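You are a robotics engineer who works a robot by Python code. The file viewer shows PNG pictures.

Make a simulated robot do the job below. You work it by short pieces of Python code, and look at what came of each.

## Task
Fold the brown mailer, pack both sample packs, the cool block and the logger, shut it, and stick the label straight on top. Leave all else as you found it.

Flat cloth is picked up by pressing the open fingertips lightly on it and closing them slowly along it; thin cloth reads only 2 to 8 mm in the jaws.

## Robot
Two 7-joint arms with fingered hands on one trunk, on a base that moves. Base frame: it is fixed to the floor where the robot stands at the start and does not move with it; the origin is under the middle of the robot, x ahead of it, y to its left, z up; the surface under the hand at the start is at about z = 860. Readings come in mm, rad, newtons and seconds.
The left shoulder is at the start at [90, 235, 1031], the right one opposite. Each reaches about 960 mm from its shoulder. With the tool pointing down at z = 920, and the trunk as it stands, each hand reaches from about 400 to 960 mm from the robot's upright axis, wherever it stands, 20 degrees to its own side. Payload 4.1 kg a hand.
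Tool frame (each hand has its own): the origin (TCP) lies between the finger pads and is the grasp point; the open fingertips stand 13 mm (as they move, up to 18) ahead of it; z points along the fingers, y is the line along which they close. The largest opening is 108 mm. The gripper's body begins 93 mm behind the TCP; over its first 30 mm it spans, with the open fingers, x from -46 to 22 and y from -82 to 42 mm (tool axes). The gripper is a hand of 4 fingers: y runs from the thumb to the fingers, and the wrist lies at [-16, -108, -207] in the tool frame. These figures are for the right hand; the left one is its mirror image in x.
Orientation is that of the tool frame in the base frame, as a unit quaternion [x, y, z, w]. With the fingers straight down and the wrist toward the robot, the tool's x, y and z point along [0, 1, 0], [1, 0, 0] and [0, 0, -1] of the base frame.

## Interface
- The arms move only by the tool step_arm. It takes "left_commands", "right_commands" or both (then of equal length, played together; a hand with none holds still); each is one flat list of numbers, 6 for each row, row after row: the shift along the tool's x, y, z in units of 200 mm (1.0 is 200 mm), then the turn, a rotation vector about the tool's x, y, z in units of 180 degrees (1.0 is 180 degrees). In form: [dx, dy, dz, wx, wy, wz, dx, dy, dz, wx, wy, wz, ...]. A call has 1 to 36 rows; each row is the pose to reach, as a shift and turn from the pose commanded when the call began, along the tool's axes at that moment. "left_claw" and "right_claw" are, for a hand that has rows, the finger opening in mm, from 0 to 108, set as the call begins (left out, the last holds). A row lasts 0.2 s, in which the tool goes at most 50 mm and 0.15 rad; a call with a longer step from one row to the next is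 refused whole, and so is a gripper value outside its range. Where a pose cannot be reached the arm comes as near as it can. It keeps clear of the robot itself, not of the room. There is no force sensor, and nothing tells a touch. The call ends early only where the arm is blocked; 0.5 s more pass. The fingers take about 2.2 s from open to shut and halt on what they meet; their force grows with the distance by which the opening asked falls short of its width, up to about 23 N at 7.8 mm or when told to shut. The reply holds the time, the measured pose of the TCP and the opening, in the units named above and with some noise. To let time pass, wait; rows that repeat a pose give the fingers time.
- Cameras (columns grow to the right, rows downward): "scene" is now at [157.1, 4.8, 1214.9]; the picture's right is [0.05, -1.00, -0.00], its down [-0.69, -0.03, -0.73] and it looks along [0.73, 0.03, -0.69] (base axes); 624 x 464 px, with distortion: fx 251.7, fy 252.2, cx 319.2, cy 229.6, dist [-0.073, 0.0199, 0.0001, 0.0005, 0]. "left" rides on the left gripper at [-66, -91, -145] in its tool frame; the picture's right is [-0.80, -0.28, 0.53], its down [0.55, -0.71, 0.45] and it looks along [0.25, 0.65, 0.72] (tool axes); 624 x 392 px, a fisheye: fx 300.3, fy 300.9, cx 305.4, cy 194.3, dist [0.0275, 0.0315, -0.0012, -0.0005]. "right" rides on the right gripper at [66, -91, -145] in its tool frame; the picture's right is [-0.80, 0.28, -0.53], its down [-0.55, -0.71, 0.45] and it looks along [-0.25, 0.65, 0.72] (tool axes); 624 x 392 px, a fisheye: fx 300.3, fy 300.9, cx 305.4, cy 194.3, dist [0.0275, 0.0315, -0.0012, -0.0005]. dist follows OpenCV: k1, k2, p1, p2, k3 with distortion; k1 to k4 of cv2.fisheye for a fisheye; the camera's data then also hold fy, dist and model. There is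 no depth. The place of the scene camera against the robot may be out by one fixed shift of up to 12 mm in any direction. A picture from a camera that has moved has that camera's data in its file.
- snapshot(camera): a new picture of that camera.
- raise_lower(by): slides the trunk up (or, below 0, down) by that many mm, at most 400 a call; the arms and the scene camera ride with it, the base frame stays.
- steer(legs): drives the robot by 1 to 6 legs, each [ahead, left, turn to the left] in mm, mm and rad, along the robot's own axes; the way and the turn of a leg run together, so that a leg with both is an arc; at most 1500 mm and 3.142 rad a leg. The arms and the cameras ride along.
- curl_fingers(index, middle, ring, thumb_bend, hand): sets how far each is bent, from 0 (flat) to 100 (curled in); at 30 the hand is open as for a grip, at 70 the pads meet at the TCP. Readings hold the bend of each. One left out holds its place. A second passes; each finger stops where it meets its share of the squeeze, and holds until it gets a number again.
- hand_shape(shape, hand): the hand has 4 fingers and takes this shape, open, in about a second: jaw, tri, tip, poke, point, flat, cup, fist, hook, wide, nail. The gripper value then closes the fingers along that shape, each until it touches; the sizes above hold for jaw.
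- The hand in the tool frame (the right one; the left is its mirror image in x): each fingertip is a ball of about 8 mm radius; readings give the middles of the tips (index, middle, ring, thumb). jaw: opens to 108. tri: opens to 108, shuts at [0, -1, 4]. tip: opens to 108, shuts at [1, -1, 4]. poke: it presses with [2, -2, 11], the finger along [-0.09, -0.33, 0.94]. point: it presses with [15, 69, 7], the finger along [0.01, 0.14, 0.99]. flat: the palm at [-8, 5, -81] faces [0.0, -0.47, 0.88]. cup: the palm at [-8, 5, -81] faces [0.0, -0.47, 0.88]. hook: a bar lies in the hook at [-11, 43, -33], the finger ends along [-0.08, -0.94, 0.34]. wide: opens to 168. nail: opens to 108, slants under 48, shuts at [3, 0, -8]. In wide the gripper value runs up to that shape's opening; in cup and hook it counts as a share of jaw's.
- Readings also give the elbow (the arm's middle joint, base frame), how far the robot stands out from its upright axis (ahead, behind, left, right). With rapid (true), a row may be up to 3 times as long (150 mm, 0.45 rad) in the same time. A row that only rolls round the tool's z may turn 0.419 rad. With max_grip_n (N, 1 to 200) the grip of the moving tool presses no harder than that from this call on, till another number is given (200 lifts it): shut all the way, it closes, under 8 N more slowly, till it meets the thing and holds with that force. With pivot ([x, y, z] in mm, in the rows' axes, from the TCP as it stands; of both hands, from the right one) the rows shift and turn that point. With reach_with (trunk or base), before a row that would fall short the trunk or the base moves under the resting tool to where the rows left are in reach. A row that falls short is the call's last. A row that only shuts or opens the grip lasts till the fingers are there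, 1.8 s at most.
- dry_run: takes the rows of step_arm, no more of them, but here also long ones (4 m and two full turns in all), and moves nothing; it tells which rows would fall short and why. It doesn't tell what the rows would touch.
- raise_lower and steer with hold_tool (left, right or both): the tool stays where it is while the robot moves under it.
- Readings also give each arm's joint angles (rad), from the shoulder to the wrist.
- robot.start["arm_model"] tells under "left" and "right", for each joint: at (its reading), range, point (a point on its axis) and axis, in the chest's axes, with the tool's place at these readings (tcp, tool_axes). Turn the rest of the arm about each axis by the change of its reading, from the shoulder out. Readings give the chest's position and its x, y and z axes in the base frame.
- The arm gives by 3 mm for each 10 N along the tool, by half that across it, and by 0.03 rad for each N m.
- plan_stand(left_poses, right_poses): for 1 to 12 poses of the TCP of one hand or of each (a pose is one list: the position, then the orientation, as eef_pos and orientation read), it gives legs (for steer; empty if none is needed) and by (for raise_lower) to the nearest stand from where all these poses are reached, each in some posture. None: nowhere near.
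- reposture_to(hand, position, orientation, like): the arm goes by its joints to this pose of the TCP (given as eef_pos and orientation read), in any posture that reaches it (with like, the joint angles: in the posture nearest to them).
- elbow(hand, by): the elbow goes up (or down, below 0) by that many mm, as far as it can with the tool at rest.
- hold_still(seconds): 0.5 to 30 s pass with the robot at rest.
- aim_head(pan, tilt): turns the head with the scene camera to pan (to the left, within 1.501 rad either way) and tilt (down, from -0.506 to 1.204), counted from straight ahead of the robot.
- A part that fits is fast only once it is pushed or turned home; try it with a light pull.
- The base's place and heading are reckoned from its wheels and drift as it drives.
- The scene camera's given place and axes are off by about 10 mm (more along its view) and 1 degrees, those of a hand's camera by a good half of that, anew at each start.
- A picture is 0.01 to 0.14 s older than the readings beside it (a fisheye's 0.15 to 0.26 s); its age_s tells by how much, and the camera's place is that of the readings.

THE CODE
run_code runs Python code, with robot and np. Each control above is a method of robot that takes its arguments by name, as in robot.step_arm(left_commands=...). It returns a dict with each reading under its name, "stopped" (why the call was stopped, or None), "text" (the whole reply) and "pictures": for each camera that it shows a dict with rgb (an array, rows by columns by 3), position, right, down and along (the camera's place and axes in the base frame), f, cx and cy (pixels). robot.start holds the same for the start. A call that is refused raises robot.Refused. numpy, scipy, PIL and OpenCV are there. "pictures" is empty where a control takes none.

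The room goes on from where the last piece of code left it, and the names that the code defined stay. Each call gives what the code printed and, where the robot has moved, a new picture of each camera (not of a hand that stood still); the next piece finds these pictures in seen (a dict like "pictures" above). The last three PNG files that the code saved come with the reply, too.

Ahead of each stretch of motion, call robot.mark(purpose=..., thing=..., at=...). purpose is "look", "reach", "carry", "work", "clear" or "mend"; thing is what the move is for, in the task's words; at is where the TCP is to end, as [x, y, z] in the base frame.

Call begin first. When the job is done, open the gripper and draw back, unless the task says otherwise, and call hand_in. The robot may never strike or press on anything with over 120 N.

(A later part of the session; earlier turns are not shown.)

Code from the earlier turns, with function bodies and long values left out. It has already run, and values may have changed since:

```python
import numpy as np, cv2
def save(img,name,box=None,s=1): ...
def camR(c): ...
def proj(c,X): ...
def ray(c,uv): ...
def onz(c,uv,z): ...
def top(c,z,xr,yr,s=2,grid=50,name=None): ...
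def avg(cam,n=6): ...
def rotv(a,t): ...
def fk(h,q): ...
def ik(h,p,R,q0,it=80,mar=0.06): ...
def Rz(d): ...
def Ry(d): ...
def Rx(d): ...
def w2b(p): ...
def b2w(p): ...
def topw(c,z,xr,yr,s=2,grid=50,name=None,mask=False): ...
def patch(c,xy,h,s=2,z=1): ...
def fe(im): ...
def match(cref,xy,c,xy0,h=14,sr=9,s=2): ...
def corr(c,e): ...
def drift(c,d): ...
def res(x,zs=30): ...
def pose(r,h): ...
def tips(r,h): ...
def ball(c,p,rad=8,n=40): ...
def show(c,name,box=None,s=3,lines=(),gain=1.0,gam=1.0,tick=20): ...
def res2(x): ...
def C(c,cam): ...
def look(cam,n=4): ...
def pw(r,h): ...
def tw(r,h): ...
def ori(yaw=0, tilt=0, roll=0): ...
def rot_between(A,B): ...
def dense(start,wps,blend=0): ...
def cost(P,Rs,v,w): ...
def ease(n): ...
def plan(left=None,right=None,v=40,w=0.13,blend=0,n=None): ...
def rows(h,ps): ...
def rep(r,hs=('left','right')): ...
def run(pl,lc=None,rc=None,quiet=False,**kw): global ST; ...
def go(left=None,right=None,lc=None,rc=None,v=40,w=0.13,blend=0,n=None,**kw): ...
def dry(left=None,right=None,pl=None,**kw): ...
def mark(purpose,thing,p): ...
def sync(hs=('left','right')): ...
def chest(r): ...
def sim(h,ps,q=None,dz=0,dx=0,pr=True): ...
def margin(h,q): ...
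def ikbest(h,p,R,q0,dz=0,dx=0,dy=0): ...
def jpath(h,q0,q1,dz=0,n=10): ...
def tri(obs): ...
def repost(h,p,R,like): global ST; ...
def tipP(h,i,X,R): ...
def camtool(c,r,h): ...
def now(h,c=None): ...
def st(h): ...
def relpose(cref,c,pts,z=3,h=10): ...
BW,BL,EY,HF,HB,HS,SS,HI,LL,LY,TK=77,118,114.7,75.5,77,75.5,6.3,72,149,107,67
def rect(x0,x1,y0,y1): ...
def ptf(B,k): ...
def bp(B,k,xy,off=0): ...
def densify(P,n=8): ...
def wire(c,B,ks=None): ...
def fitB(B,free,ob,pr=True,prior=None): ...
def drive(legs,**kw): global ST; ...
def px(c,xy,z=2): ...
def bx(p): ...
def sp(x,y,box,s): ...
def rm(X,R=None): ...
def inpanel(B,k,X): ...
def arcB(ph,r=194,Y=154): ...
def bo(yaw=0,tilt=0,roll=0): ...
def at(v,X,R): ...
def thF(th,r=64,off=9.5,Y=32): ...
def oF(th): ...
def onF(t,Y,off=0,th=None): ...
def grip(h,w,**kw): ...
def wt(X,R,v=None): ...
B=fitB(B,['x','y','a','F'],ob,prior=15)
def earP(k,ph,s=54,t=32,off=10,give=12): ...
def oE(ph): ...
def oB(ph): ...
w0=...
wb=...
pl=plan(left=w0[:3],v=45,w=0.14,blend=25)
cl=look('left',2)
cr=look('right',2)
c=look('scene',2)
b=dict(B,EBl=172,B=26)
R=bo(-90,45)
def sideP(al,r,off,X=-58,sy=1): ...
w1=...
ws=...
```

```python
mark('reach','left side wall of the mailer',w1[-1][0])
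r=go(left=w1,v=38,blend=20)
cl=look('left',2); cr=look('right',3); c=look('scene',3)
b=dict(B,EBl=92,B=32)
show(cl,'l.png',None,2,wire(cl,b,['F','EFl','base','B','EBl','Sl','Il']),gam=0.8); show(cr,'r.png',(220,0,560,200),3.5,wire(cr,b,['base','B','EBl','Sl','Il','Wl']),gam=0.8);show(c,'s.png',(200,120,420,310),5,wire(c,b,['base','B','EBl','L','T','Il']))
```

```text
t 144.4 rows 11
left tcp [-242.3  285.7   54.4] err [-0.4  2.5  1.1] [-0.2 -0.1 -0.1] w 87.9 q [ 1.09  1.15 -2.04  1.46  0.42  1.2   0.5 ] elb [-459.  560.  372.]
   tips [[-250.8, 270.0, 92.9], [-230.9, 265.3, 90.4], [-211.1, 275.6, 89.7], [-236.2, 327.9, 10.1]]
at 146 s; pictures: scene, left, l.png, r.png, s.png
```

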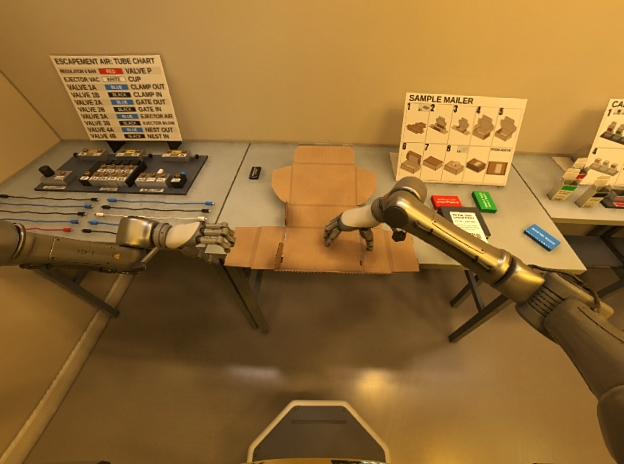

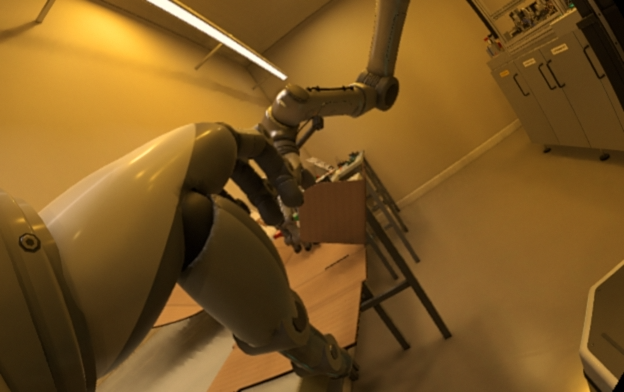

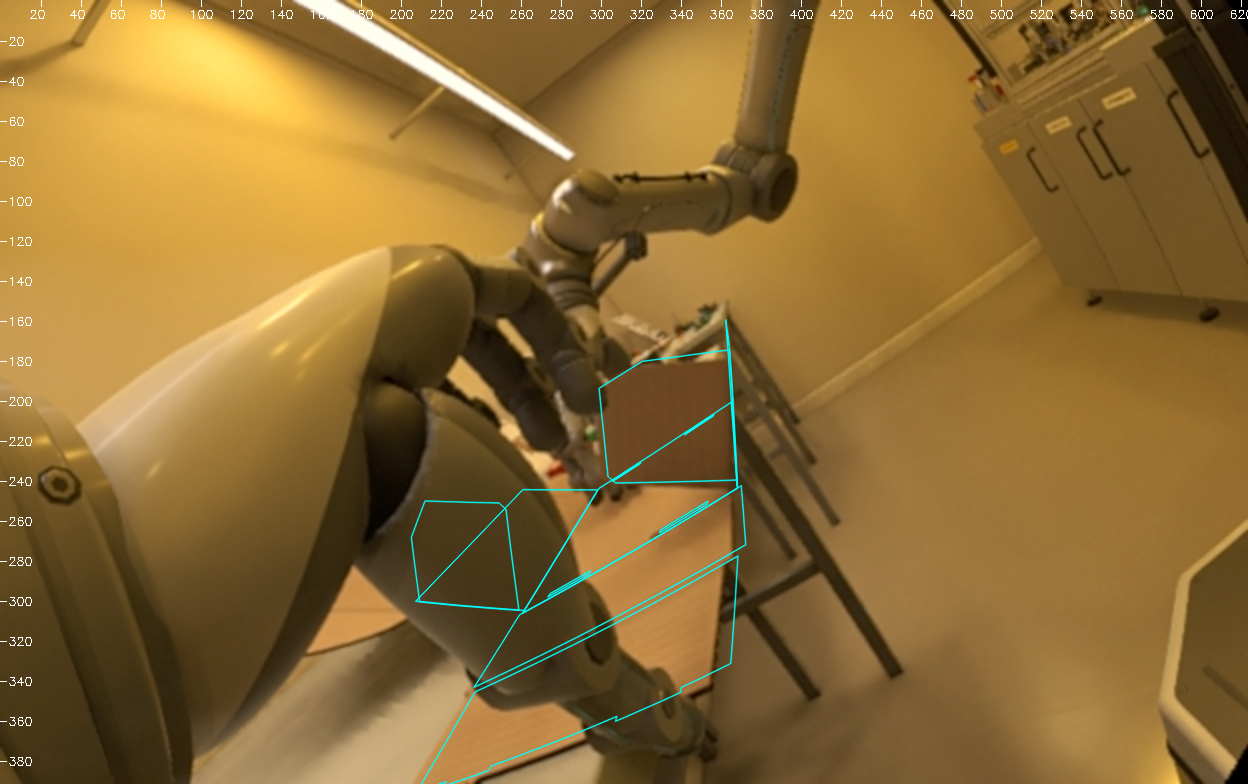

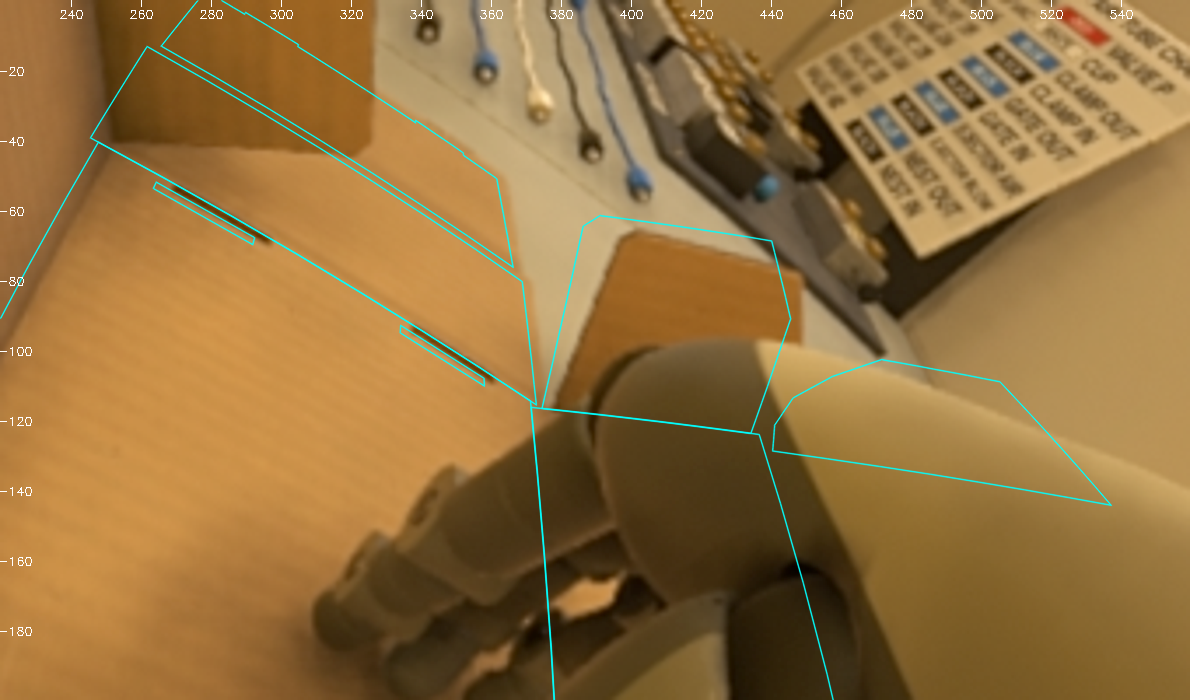

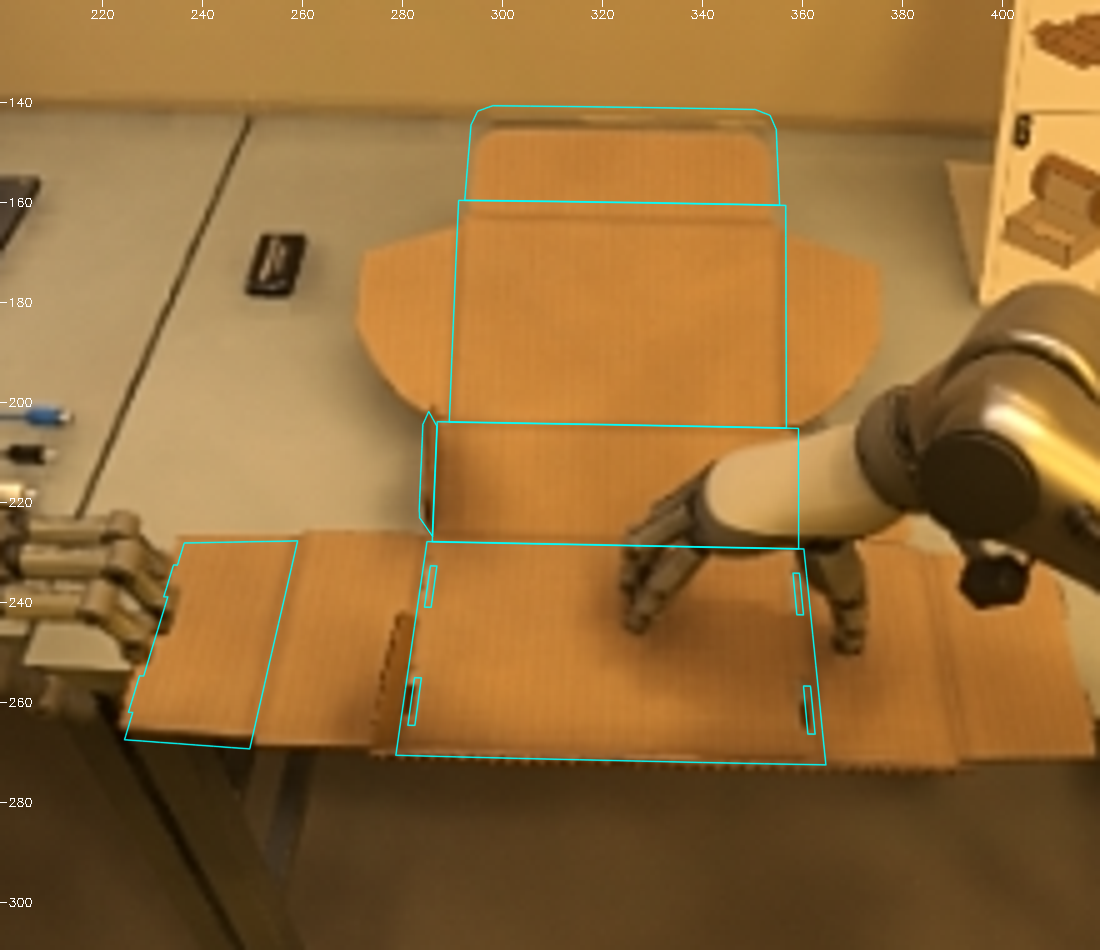

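```python
B.update(B=27,EBl=92)
ws=[wt(bx((-55,284,-11)),R),wt(sideP(0,148,18,-55),R)]+[wt(sideP(al,np.interp(al,[0,45],[146,136]),np.interp(al,[0,40],[17,10]),-55),bo(-90,np.interp(al,[0,100],[45,38]))) for al in range(7,106,7)]
mark('work','left side wall of the mailer',ws[-1][0])
r=go(left=ws[:12],v=24)
cl=look('left',2); cr=look('right',2); c=look('scene',3)
b=dict(B,Sl=64,Pl=4,Il=4)
show(cr,'r.png',(220,0,560,200),3.5,wire(cr,b,['base','Sl','Il']),gam=0.8);show(c,'s.png',(200,120,420,310),5,wire(c,b,['base','Sl','Il']))
```

```text
t 149.3 rows 11
left tcp [-237.2  158.8  168. ] err [-1.6  1.4  0.3] [-0.3 -0.2  0.2] w 89.5 q [ 1.33  1.21 -1.97  1.9   0.45  0.74  0.64] elb [-446.  557.  452.]
   tips [[-245.6, 140.0, 205.1], [-225.7, 135.6, 202.2], [-206.0, 146.0, 202.4], [-230.7, 205.8, 127.3]]
at 151 s; pictures: scene, left, r.png, s.png
```

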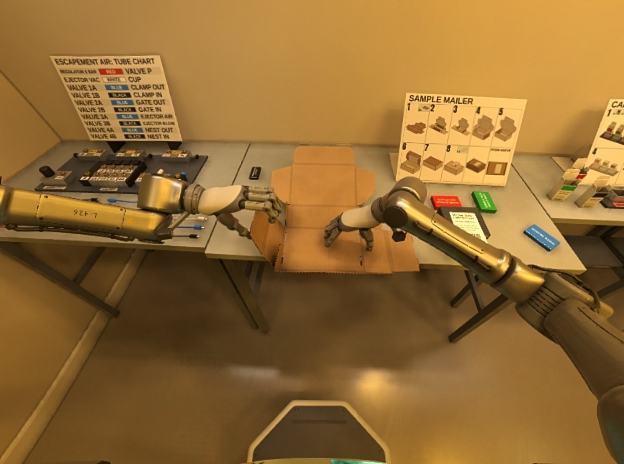

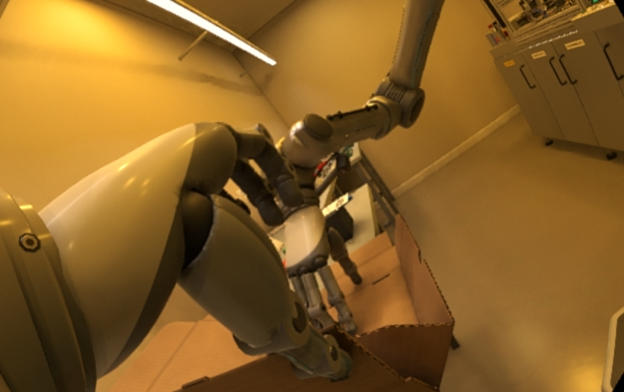

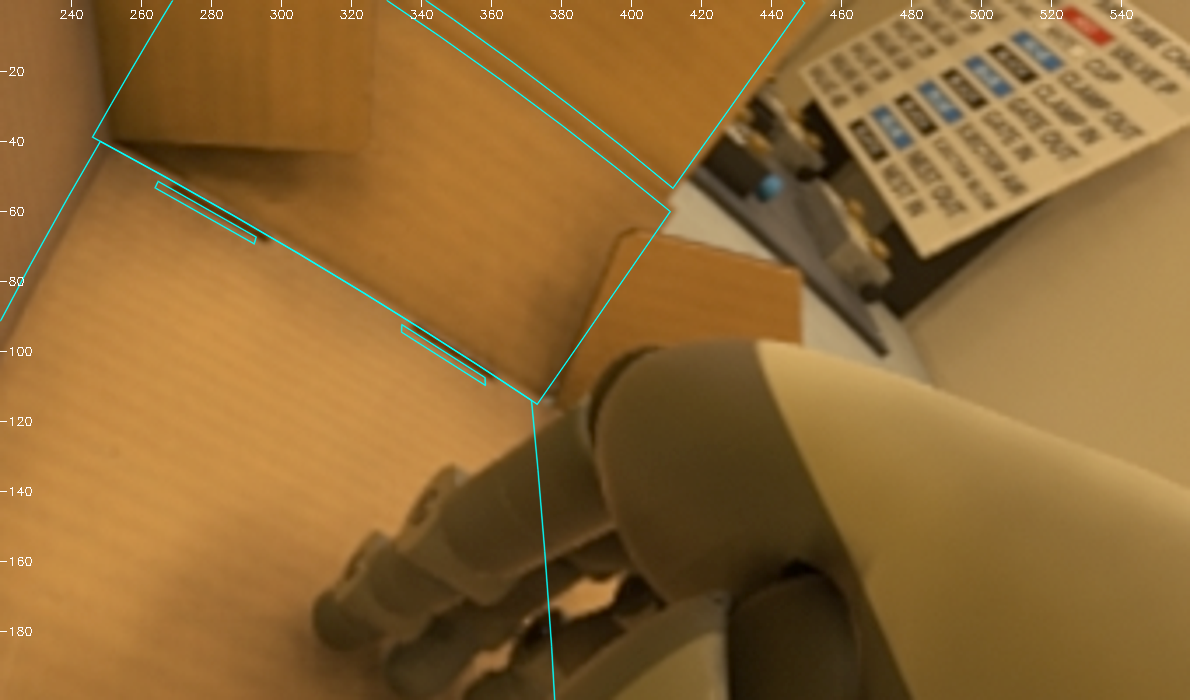

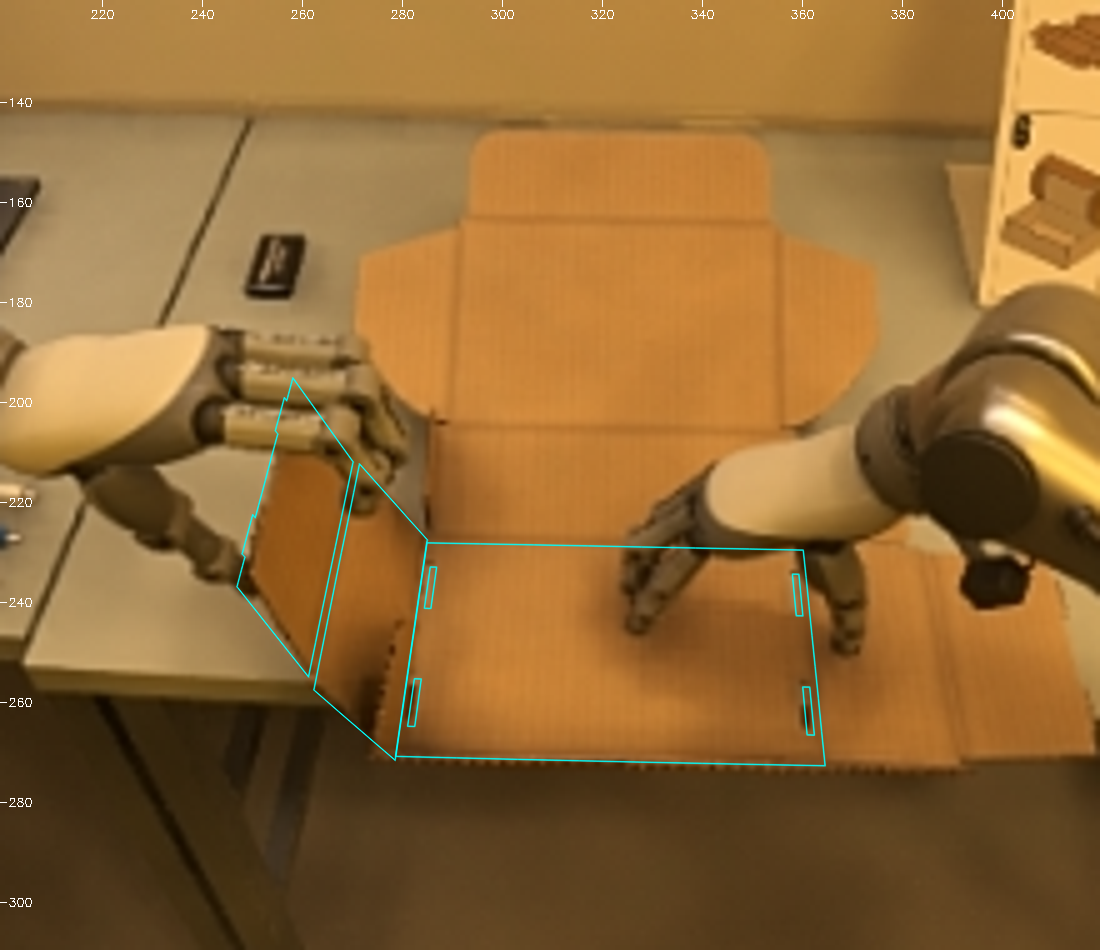

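```python
r=go(left=ws[12:],v=24)
cr=look('right',2); c=look('scene',3)
b=dict(B,Sl=98,Pl=6,Il=6)
show(cr,'r.png',(220,0,560,200),3.5,wire(cr,b,['base','Sl','Il']),gam=0.8);show(c,'s0.png',(200,120,420,310),4,wire(c,b,['base','Sl','Il']))
R2=bo(-88,34)
w2=[wt(sideP(88,140,10,-55),bo(-90,38)),wt(sideP(72,152,10,-55),bo(-90,36)),wt(sideP(72,182,10,-50),R2)]
mark('clear','left side wall of the mailer',w2[-1][0])
r=go(left=w2,v=30,blend=10)
c=look('scene',3);b=dict(B,Sl=50,Pl=2,Il=2);show(c,'s.png',(200,120,420,310),4,wire(c,b,['base','Sl','Il','F','B','L']))
```

```text
t 154.7 rows 5
left tcp [-232.4   74.4  174.5] err [ 1.  -0.2 -1. ] [-0.4 -0.2  0.2] w 89.4 q [ 1.33  1.08 -1.87  1.96  0.51  0.51  0.65] elb [-408.  524.  437.]
   tips [[-240.9, 54.3, 210.9], [-220.9, 49.9, 207.8], [-201.2, 60.3, 208.4], [-225.9, 122.7, 135.4]]
t 157.3 rows 5
left tcp [-227.9  163.4  207.9] err [ 1.1  0.3 -0.3] [-0.2  0.1 -0.3] w 88.5 q [ 1.49  1.26 -2.04  1.95  0.4   0.65  0.79] elb [-453.  556.  497.]
   tips [[-235.4, 140.5, 242.8], [-215.4, 136.9, 239.3], [-196.0, 147.8, 240.4], [-223.7, 213.7, 171.8]]
at 158 s; pictures: scene, left, r.png, s0.png, s.png
```

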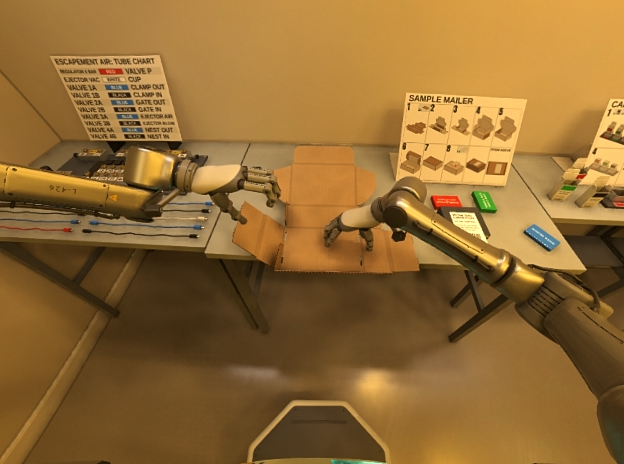

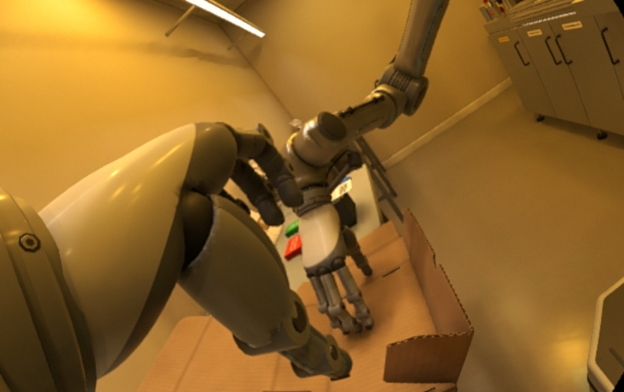

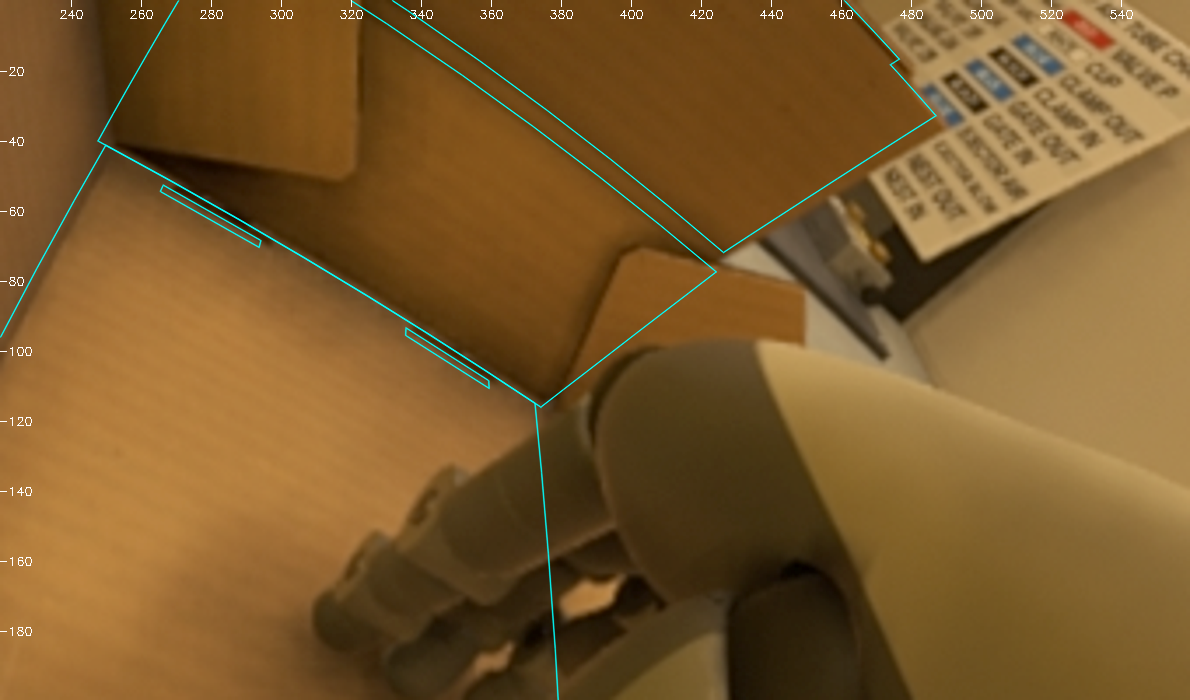

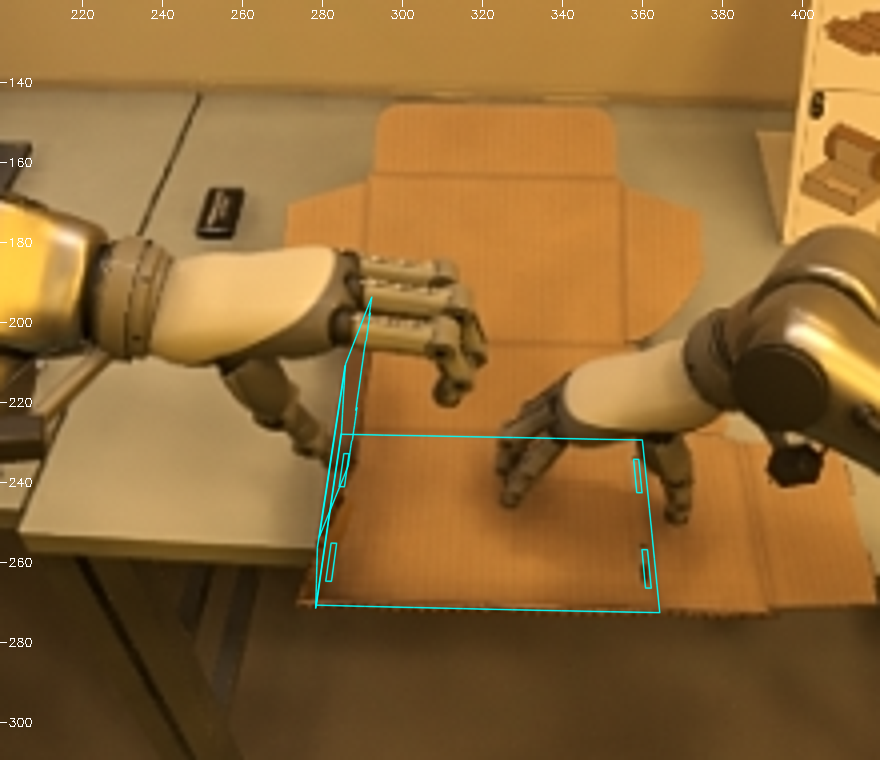

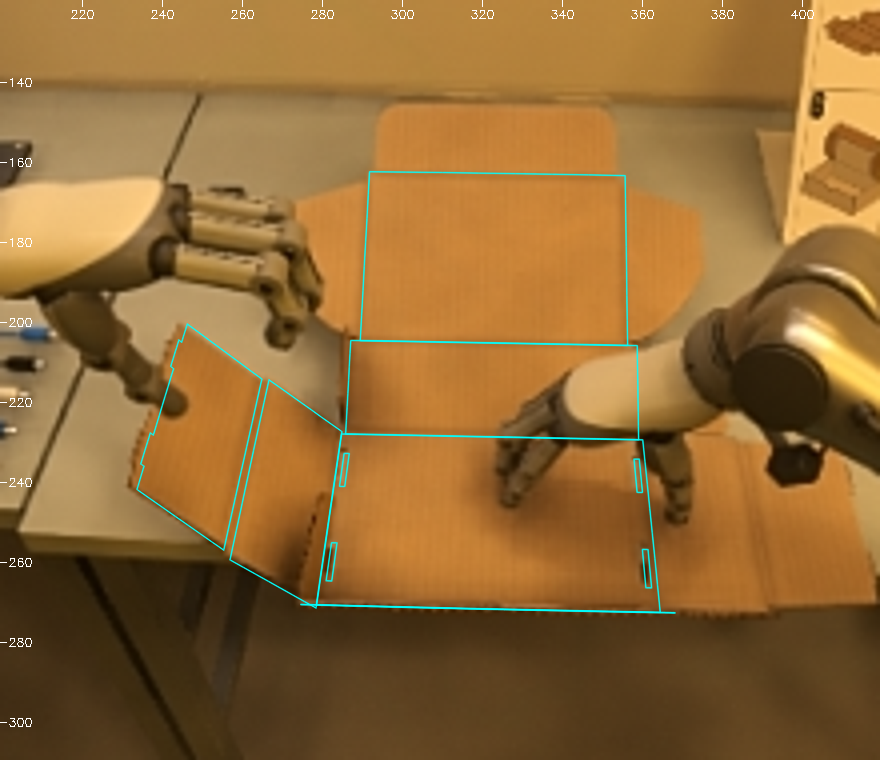

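```python
B.update(Sl=48,Pl=2,Il=2)
THR=np.array([-7.5,-61.8,2.2])
def earQ(k,ph,th,s,t,off):
    b=dict(B);b[k]=ph;b[k[1]]=th;sx=-1 if k[1]=='F' else 1;sy=1 if k[2]=='l' else -1
    return bp(b,k,(sx*(77+t),sy*(EY+s)),-off)
def oBr(ph): return bo(90,np.interp(ph,[0,90,175],[41,40,36]))
wr0=[(bx((6,-86,60)),bo(80,6)),wt(bx((70,-205,75)),bo(88,30),THR),wt(earQ('EBr',0,27,92,54,0),oBr(0),THR)]
wl0=[(bx((-15,70,165)),bo(-80,10)),(bx((0,55,90)),bo(-78,0)),(bx((0,55,32)),bo(-78,0))]
wr1=[wt(earQ('EBr',0,27,77,53,12),oBr(0),THR),wt(earQ('EBr',0,27,66,53,13.5),oBr(0),THR)]
for ph in [5,12,20]+list(range(30,171,10))+[174]:
    wr1.append(wt(earQ('EBr',ph,np.interp(ph,[0,12,50,90,130,174],[27,41,47,42,33,23]),np.interp(ph,[0,50,175],[65,56,54]),np.interp(ph,[0,50,174],[52,44,32]),np.interp(ph,[0,40],[13.5,10])),oBr(ph),THR))
for w in wr0+wr1: print((w[0]+w[1]@THR).round(0),end=' ')
pl=plan(left=wl0,right=wr0,v=40,blend=25); r=dry(pl=pl); sim('left',pl['left']); sim('right',pl['right'])
for i in range(len(pl['left'])): print(i,pl['left'][i][0].round(),pl['right'][i][0].round())
r=dry(right=wr0+wr1)
```

```text
[-163. -116.   51.] [ -94. -172.   75.] [ -39. -172.   26.] [ -35. -157.   15.] [ -35. -146.   14.] [ -41. -145.   23.] [ -51. -145.   35.] [ -59. -143.   42.] [ -68. -138.   49.] [ -77. -132.   55.] [ -85. -125.   59.] [ -90. -118.   63.] [ -93. -110.   66.] [ -96. -101.   68.] [-97. -92.  70.] [-95. -82.  70.] [-93. -72.  69.] [-90. -63.  66.] [-86. -54.  62.] [-82. -46.  56.] [-78. -39.  50.] [-73. -34.  42.] [-69. -30.  32.] [-68. -28.  29.] 9 every row is in reach
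left fingertips at the last pose, as now bent (base frame): [[403.0, 342.0, 908.0], [422.0, 349.0, 903.0], [438.0, 363.0, 909.0], [377.0, 440.0, 890.0]]
right fingertips at the last pose, as now bent (base frame): [[537.0, 239.0, 967.0], [555.0, 244.0, 967.0], [572.0, 245.0, 970.0], [571.0, 154.0, 889.0]]
left worst 0.2 q [ 1.61  0.72 -2.27  1.72  0.41  0.1   1.09] elbow [-323.  395.  475.]
right worst 0.2 q [ 0.82  0.55 -0.32  0.88  2.06 -1.47 -1.51] elbow [-361. -357.  229.]
0 [-225.  157.  204.] [-163.  -50.   20.]
1 [-216.  144.  195.] [-162.  -54.   45.]
2 [-204.  127.  183.] [-151.  -66.   68.]
3 [-193.  110.  171.] [-136.  -82.   80.]
4 [-183.   97.  146.] [-121.  -99.   93.]
5 [-175.   90.  110.] [-104. -114.  102.]
6 [-171.   86.   73.] [ -79. -123.   91.]
7 [-171.   86.   45.] [ -58. -126.   76.]
8 [-171.   86.   32.] [ -48. -127.   68.]
15 every row is in reach
right fingertips at the last pose, as now bent (base frame): [[481.0, 382.0, 961.0], [500.0, 387.0, 962.0], [517.0, 388.0, 965.0], [517.0, 290.0, 892.0]]
at 160 s; pictures: scene
```

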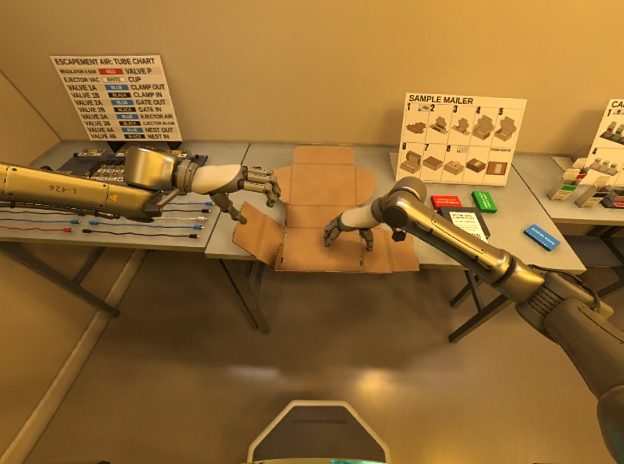

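```python
mark('reach','base and back-right ear of the mailer',wr0[-1][0])
ST=robot.hand_shape(shape='jaw',hand='left')
r=run(plan(left=wl0,right=wr0,v=35,blend=25),lc=60)
cl=look('left',2); cr=look('right',2); c=look('scene',2)
show(cl,'l.png',None,2,wire(cl,B,['F','base','B','EBr','Sr','Ir','Wr','EFr']),gam=0.8); show(cr,'r.png',None,2,wire(cr,B,['base','B','EBr','Sr','F','EFr','EFl','Sl']),gam=0.8)
```

```text
t 164.8 rows 9
left tcp [-173.1   84.7   29.9] err [-1.9 -1.4 -2.1] [-0.2 -0.1 -0.2] w 59.8 q [ 1.6   0.73 -2.25  1.75  0.39  0.08  1.09] elb [-324.  400.  470.]
   tips [[-173.8, 45.5, 25.2], [-154.3, 49.5, 25.7], [-137.0, 52.5, 29.7], [-178.2, 122.3, 26.3]]
right tcp [ -46.  -128.    69.3] err [ 1.9 -0.7  0.9] [ 0.3  0.1 -0. ] w 106.9 q [ 0.79  0.55 -0.29  0.92  2.04 -1.47 -1.48] elb [-365. -359.  223.]
   tips [[-56.1, -79.6, 106.6], [-38.2, -78.7, 107.2], [-19.3, -79.5, 109.4], [-37.8, -172.5, 27.7]]
at 165 s; pictures: scene, right, left, l.png, r.png
```

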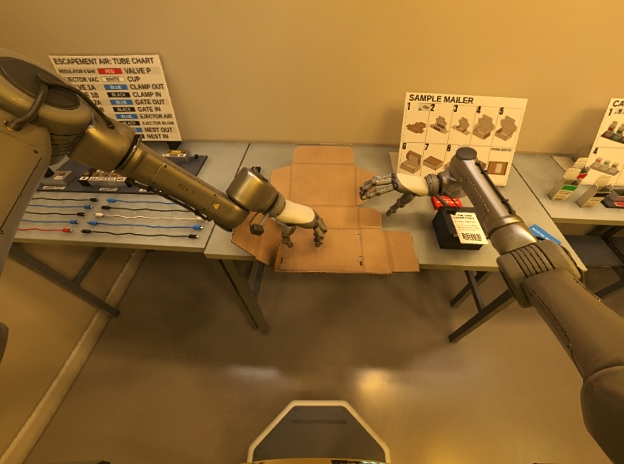

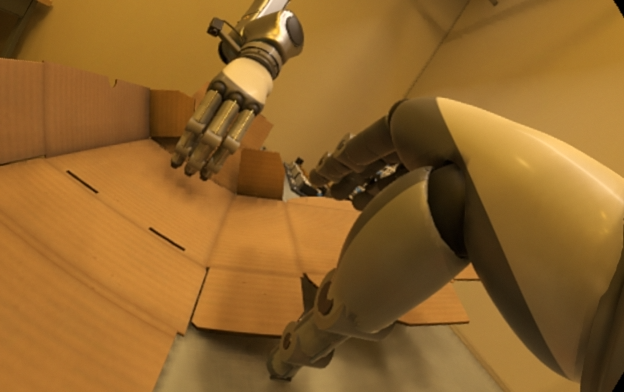

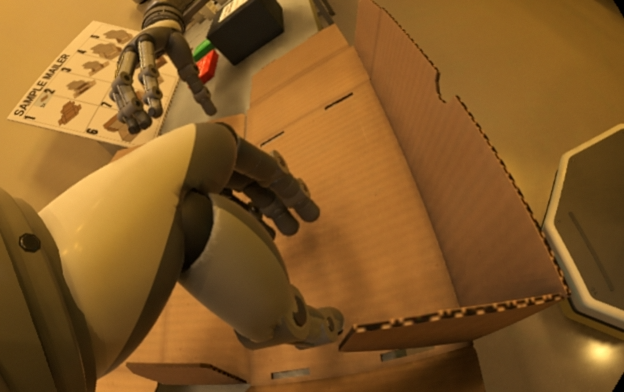

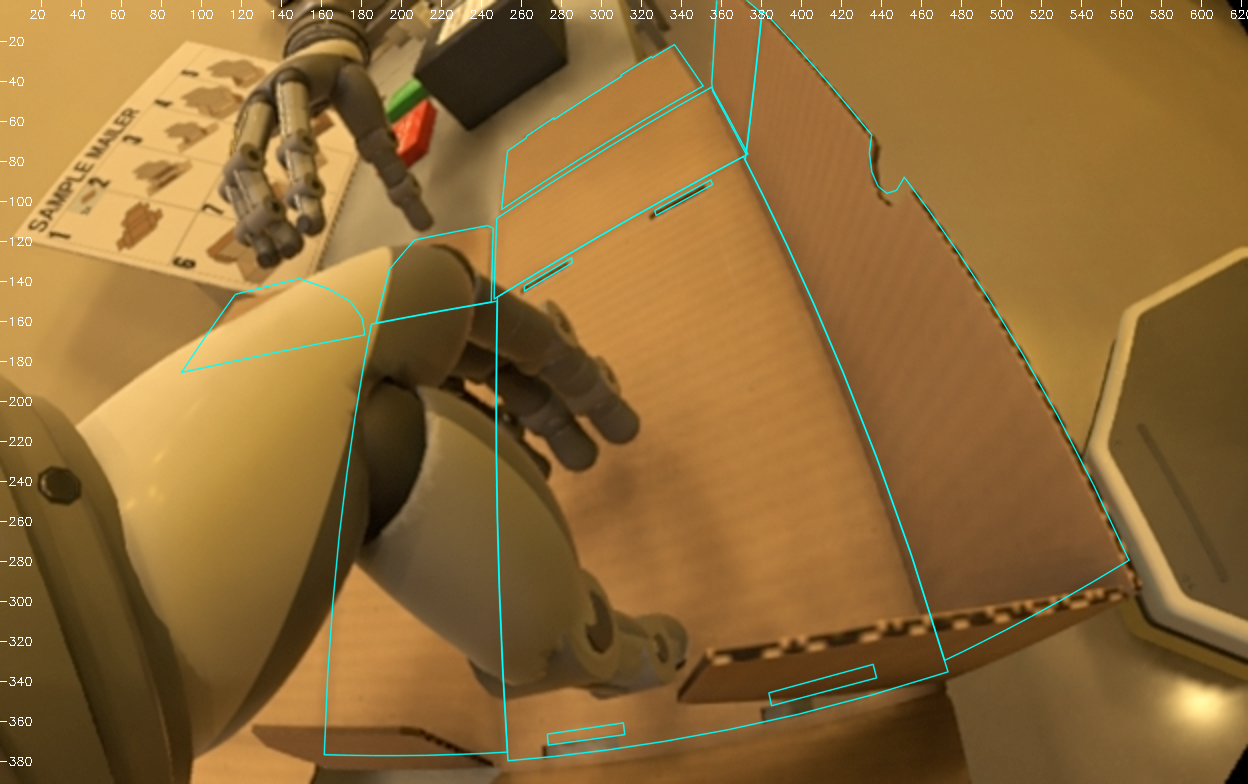

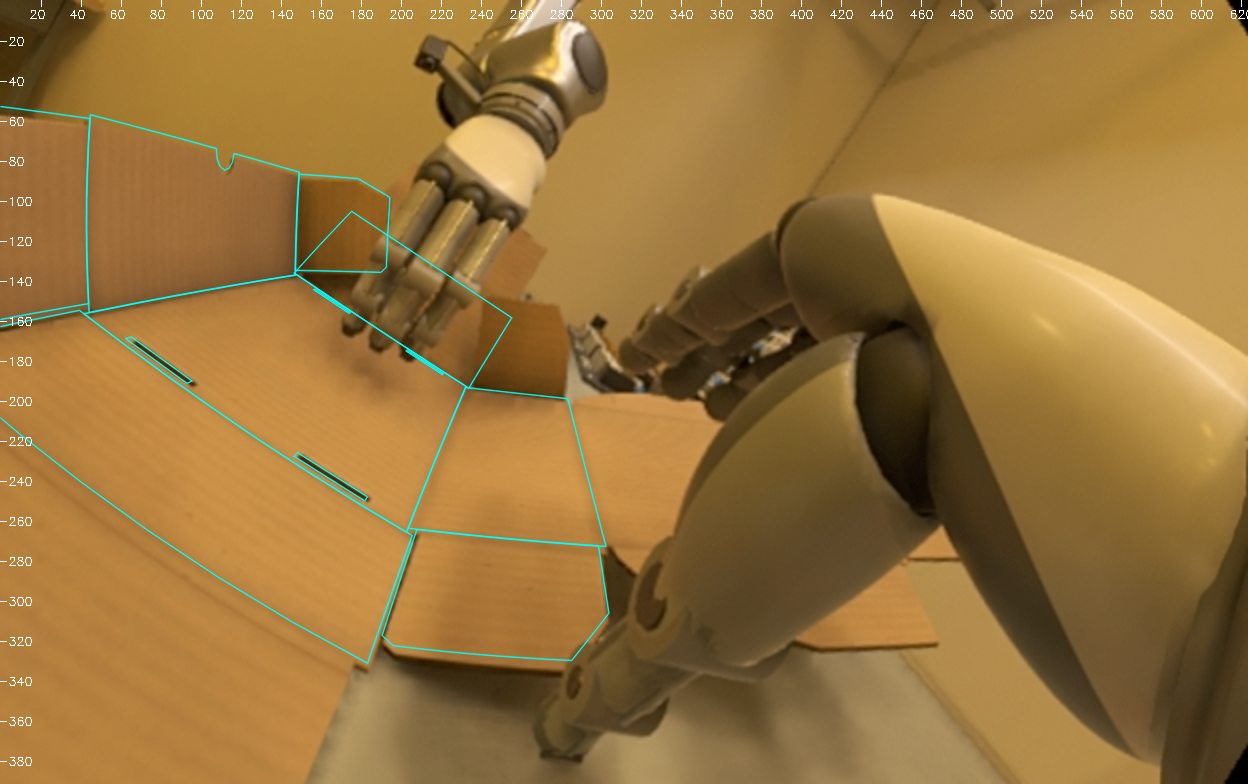

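```python
mark('work','back-right ear of the mailer',wr1[-1][0])
r=go(left=[(bx((0,55,9.5)),bo(-78,0))],right=wr1[:1],v=10)
r=go(right=wr1[1:11],v=18)
cl=look('left',2); c=look('scene',2)
b=dict(B,EBr=80,B=43)
show(cl,'l.png',(0,0,400,260),3,wire(cl,b,['base','B','EBr','Sr']),gam=0.8); show(c,'s.png',(220,120,420,310),5,wire(c,b,['base','B','EBr','L','T']))
```

```text
t 166.5 rows 3
left tcp [-170.2   84.3   16.1] err [ 1.  -1.7  6.6] [-0.3 -0.1 -0.2] w 59.7 q [ 1.57  0.71 -2.24  1.7   0.39  0.09  1.07] elb [-321.  399.  462.]
   tips [[-170.4, 46.5, 12.6], [-152.1, 51.0, 13.0], [-134.1, 52.2, 16.0], [-175.3, 122.0, 12.5]]
right tcp [ -42.6 -112.1   57. ] err [ 1.2  0.1 -0.2] [ 0.3  0.1 -0. ] w 106.9 q [ 0.82  0.51 -0.29  0.84  2.02 -1.47 -1.52] elb [-360. -343.  225.]
   tips [[-52.7, -63.6, 94.3], [-34.7, -62.8, 94.9], [-15.9, -63.6, 97.1], [-34.4, -156.5, 15.4]]
t 168.8 rows 9
right tcp [-104.   -54.6  111.9] err [0.3 1.  2. ] [ 0.5 -0.1  0. ] w 104.1 q [ 0.64  0.59 -0.36  1.45  1.99 -1.21 -1.18] elb [-407. -388.  190.]
   tips [[-114.2, -5.7, 148.6], [-96.3, -4.8, 149.2], [-77.4, -5.5, 151.5], [-95.6, -99.6, 71.0]]
at 169 s; pictures: scene, right, left, l.png, s.png
```

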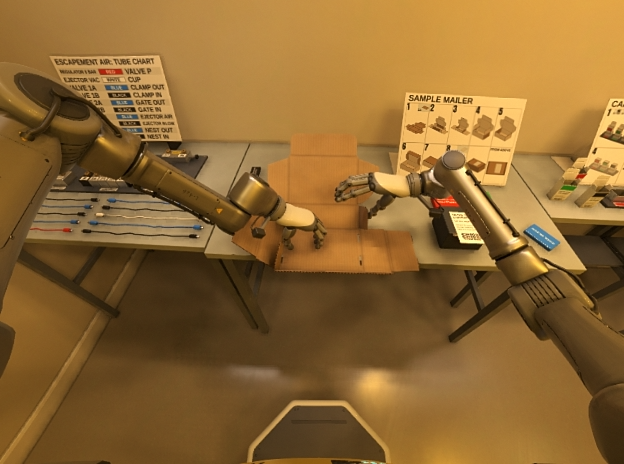

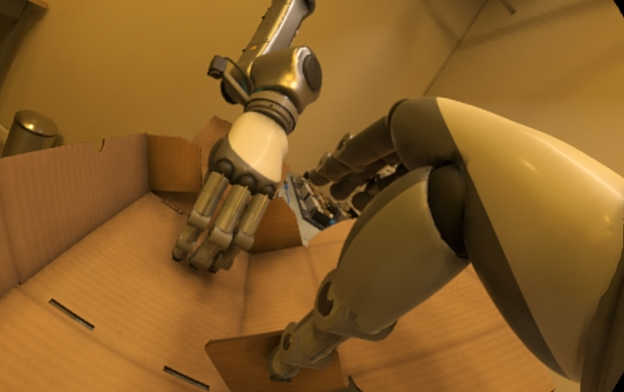

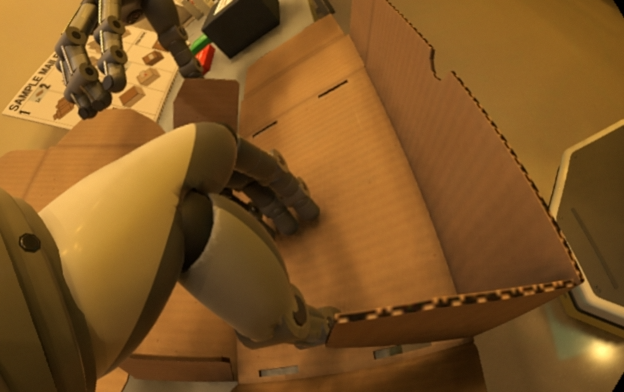

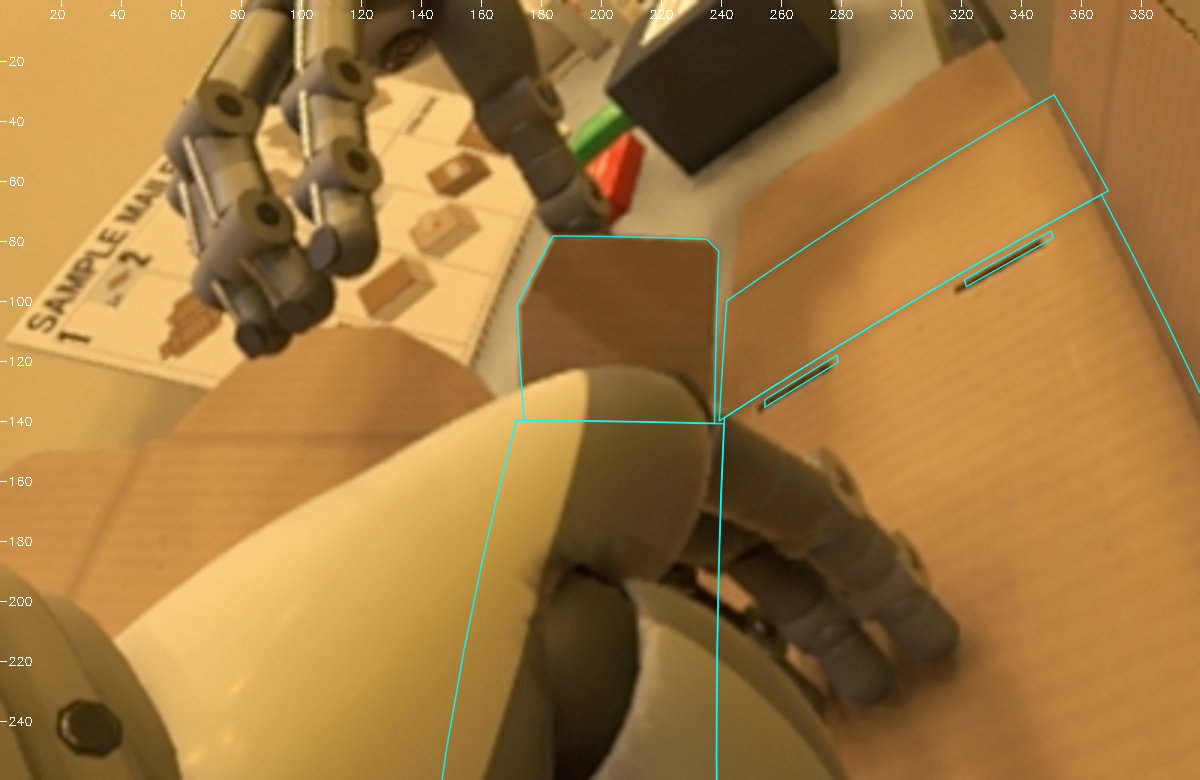

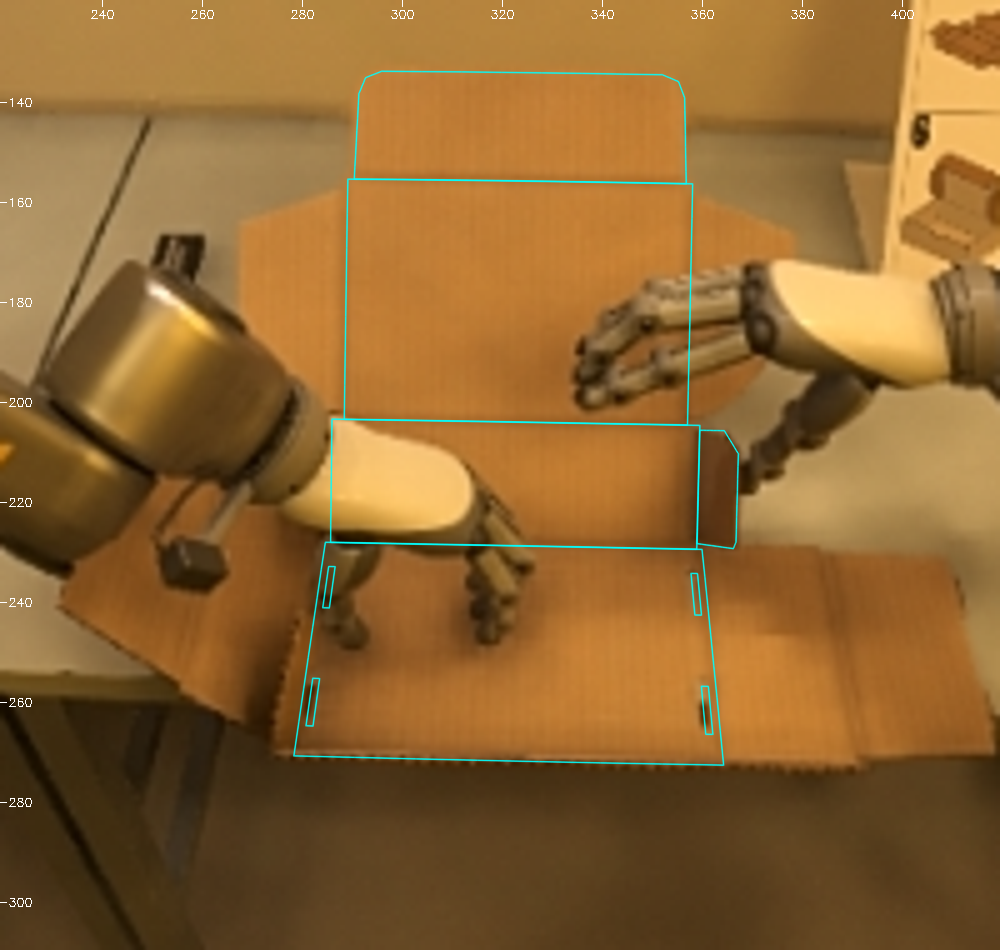

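```python
r=go(right=wr1[11:],v=22)
c=look('scene',2); b=dict(B,EBr=172,B=23); show(c,'s0.png',(220,120,420,310),4,wire(c,b,['base','B','EBr','L','T']))
def oFr(ph): return bo(np.interp(ph,[0,90,175],[10,8,0]),np.interp(ph,[0,60,110,175],[36,30,28,20]),np.interp(ph,[0,90,175],[0,8,0]))
wr2=[wt(bx((84,-84,60)),oBr(150),THR),wt(bx((70,-135,72)),oBr(100),THR),wt(bx((30,-190,95)),bo(70,36),THR),wt(bx((-90,-215,100)),bo(30,36),THR),wt(bx((-135,-200,70)),bo(14,36),THR),wt(earQ('EFr',0,59,58,34,22),oFr(0),THR)]
wr3=[]
for ph in [0,6,12,20]+list(range(30,171,10))+[174]:
    wr3.append(wt(earQ('EFr',ph,np.interp(ph,[0,12,50,90,130,174],[59,72,78,76,66,56]),np.interp(ph,[0,50,175],[58,55,54]),np.interp(ph,[0,50,174],[34,34,32]),np.interp(ph,[0,40],[12,10])),oFr(ph),THR))
for w in wr2+wr3: print((w[0]+w[1]@THR).round(0),end=' ')
pl=plan(right=wr2,v=40,blend=20); r=dry(pl=pl); sim('right',pl['right'])
r=dry(right=wr2+wr3)
for p,R in pl['right']: print(p.round(),(p+R@[-16,-108,-207]).round(),(p+R@[66,-91,-145]).round(),(p+R@[-28,62,0]).round())
```

```text
t 171.1 rows 6
right tcp [-77.   19.7  68.6] err [-0.4 -0.5  1.9] [ 0.2  0.2 -0. ] w 98.3 q [ 0.76  0.45 -0.48  1.28  1.88 -1.14 -1.2 ] elb [-374. -327.  193.]
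   tips [[-87.1, 71.2, 101.5], [-69.1, 72.1, 102.0], [-50.2, 71.5, 104.3], [-68.4, -24.3, 34.1]]
[-84. -51.  60.] [ -96. -102.   72.] [-135. -158.   95.] [-254. -186.  100.] [-300. -172.   70.] [-279. -144.   20.] [-270. -144.   25.] [-261. -145.   31.] [-252. -144.   34.] [-243. -143.   37.] [-233. -139.   40.] [-223. -134.   42.] [-215. -128.   43.] [-209. -121.   44.] [-204. -113.   45.] [-200. -104.   47.] [-198.  -94.   47.] [-200.  -85.   49.] [-203.  -75.   51.] [-208.  -66.   52.] [-214.  -58.   51.] [-221.  -50.   50.] [-229.  -43.   47.] [-237.  -38.   44.] [-246.  -34.   39.] [-250.  -33.   37.] 16 every row is in reach
right fingertips at the last pose, as now bent (base frame): [[419.0, 188.0, 951.0], [426.0, 170.0, 952.0], [431.0, 154.0, 954.0], [336.0, 138.0, 883.0]]
right worst 0.2 q [-0.25  0.05 -0.4   2.24 -0.26 -0.74  0.21] elbow [-744. -234.   41.]
22 every row is in reach
right fingertips at the last pose, as now bent (base frame): [[449.0, 290.0, 939.0], [454.0, 272.0, 939.0], [457.0, 255.0, 942.0], [345.0, 252.0, 899.0]]
[-82.  13.  77.] [ -60. -197.  180.] [-143. -148.  140.] [-55.  63. 114.]
[-92.  -6.  97.] [ -71. -217.  197.] [-154. -168.  158.] [-65.  44. 135.]
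[-102.  -42.  109.] [ -80. -256.  203.] [-164. -206.  165.] [-75.   7. 148.]
[-110.  -69.  118.] [-107. -283.  212.] [-186. -227.  174.] [-79. -22. 157.]
[-118.  -89.  125.] [-141. -299.  224.] [-213. -234.  185.] [-81. -45. 163.]
[-127. -107.  132.] [-176. -311.  235.] [-239. -238.  195.] [-85. -68. 168.]
[-142. -117.  134.] [-217. -313.  238.] [-269. -232.  198.] [-95. -84. 170.]
[-158. -125.  135.] [-258. -310.  239.] [-300. -223.  199.] [-108.  -98.  171.]
[-175. -134.  136.] [-297. -304.  240.] [-328. -213.  200.] [-121. -113.  172.]
[-192. -142.  137.] [-335. -295.  241.] [-353. -201.  201.] [-136. -129.  173.]
[-208. -150.  138.] [-370. -284.  242.] [-376. -188.  201.] [-151. -144.  174.]
[-225. -154.  131.] [-403. -265.  235.] [-397. -169.  195.] [-168. -155.  168.]
[-243. -153.  117.] [-433. -241.  221.] [-415. -146.  181.] [-186. -162.  154.]
[-248. -145.   94.] [-447. -213.  198.] [-419. -121.  158.] [-193. -160.  131.]
[-237. -133.   69.] [-438. -194.  173.] [-407. -103.  133.] [-182. -150.  106.]
[-232. -127.   58.] [-434. -185.  162.] [-401.  -94.  122.] [-178. -145.   94.]
at 171 s; pictures: scene, right, s0.png
```

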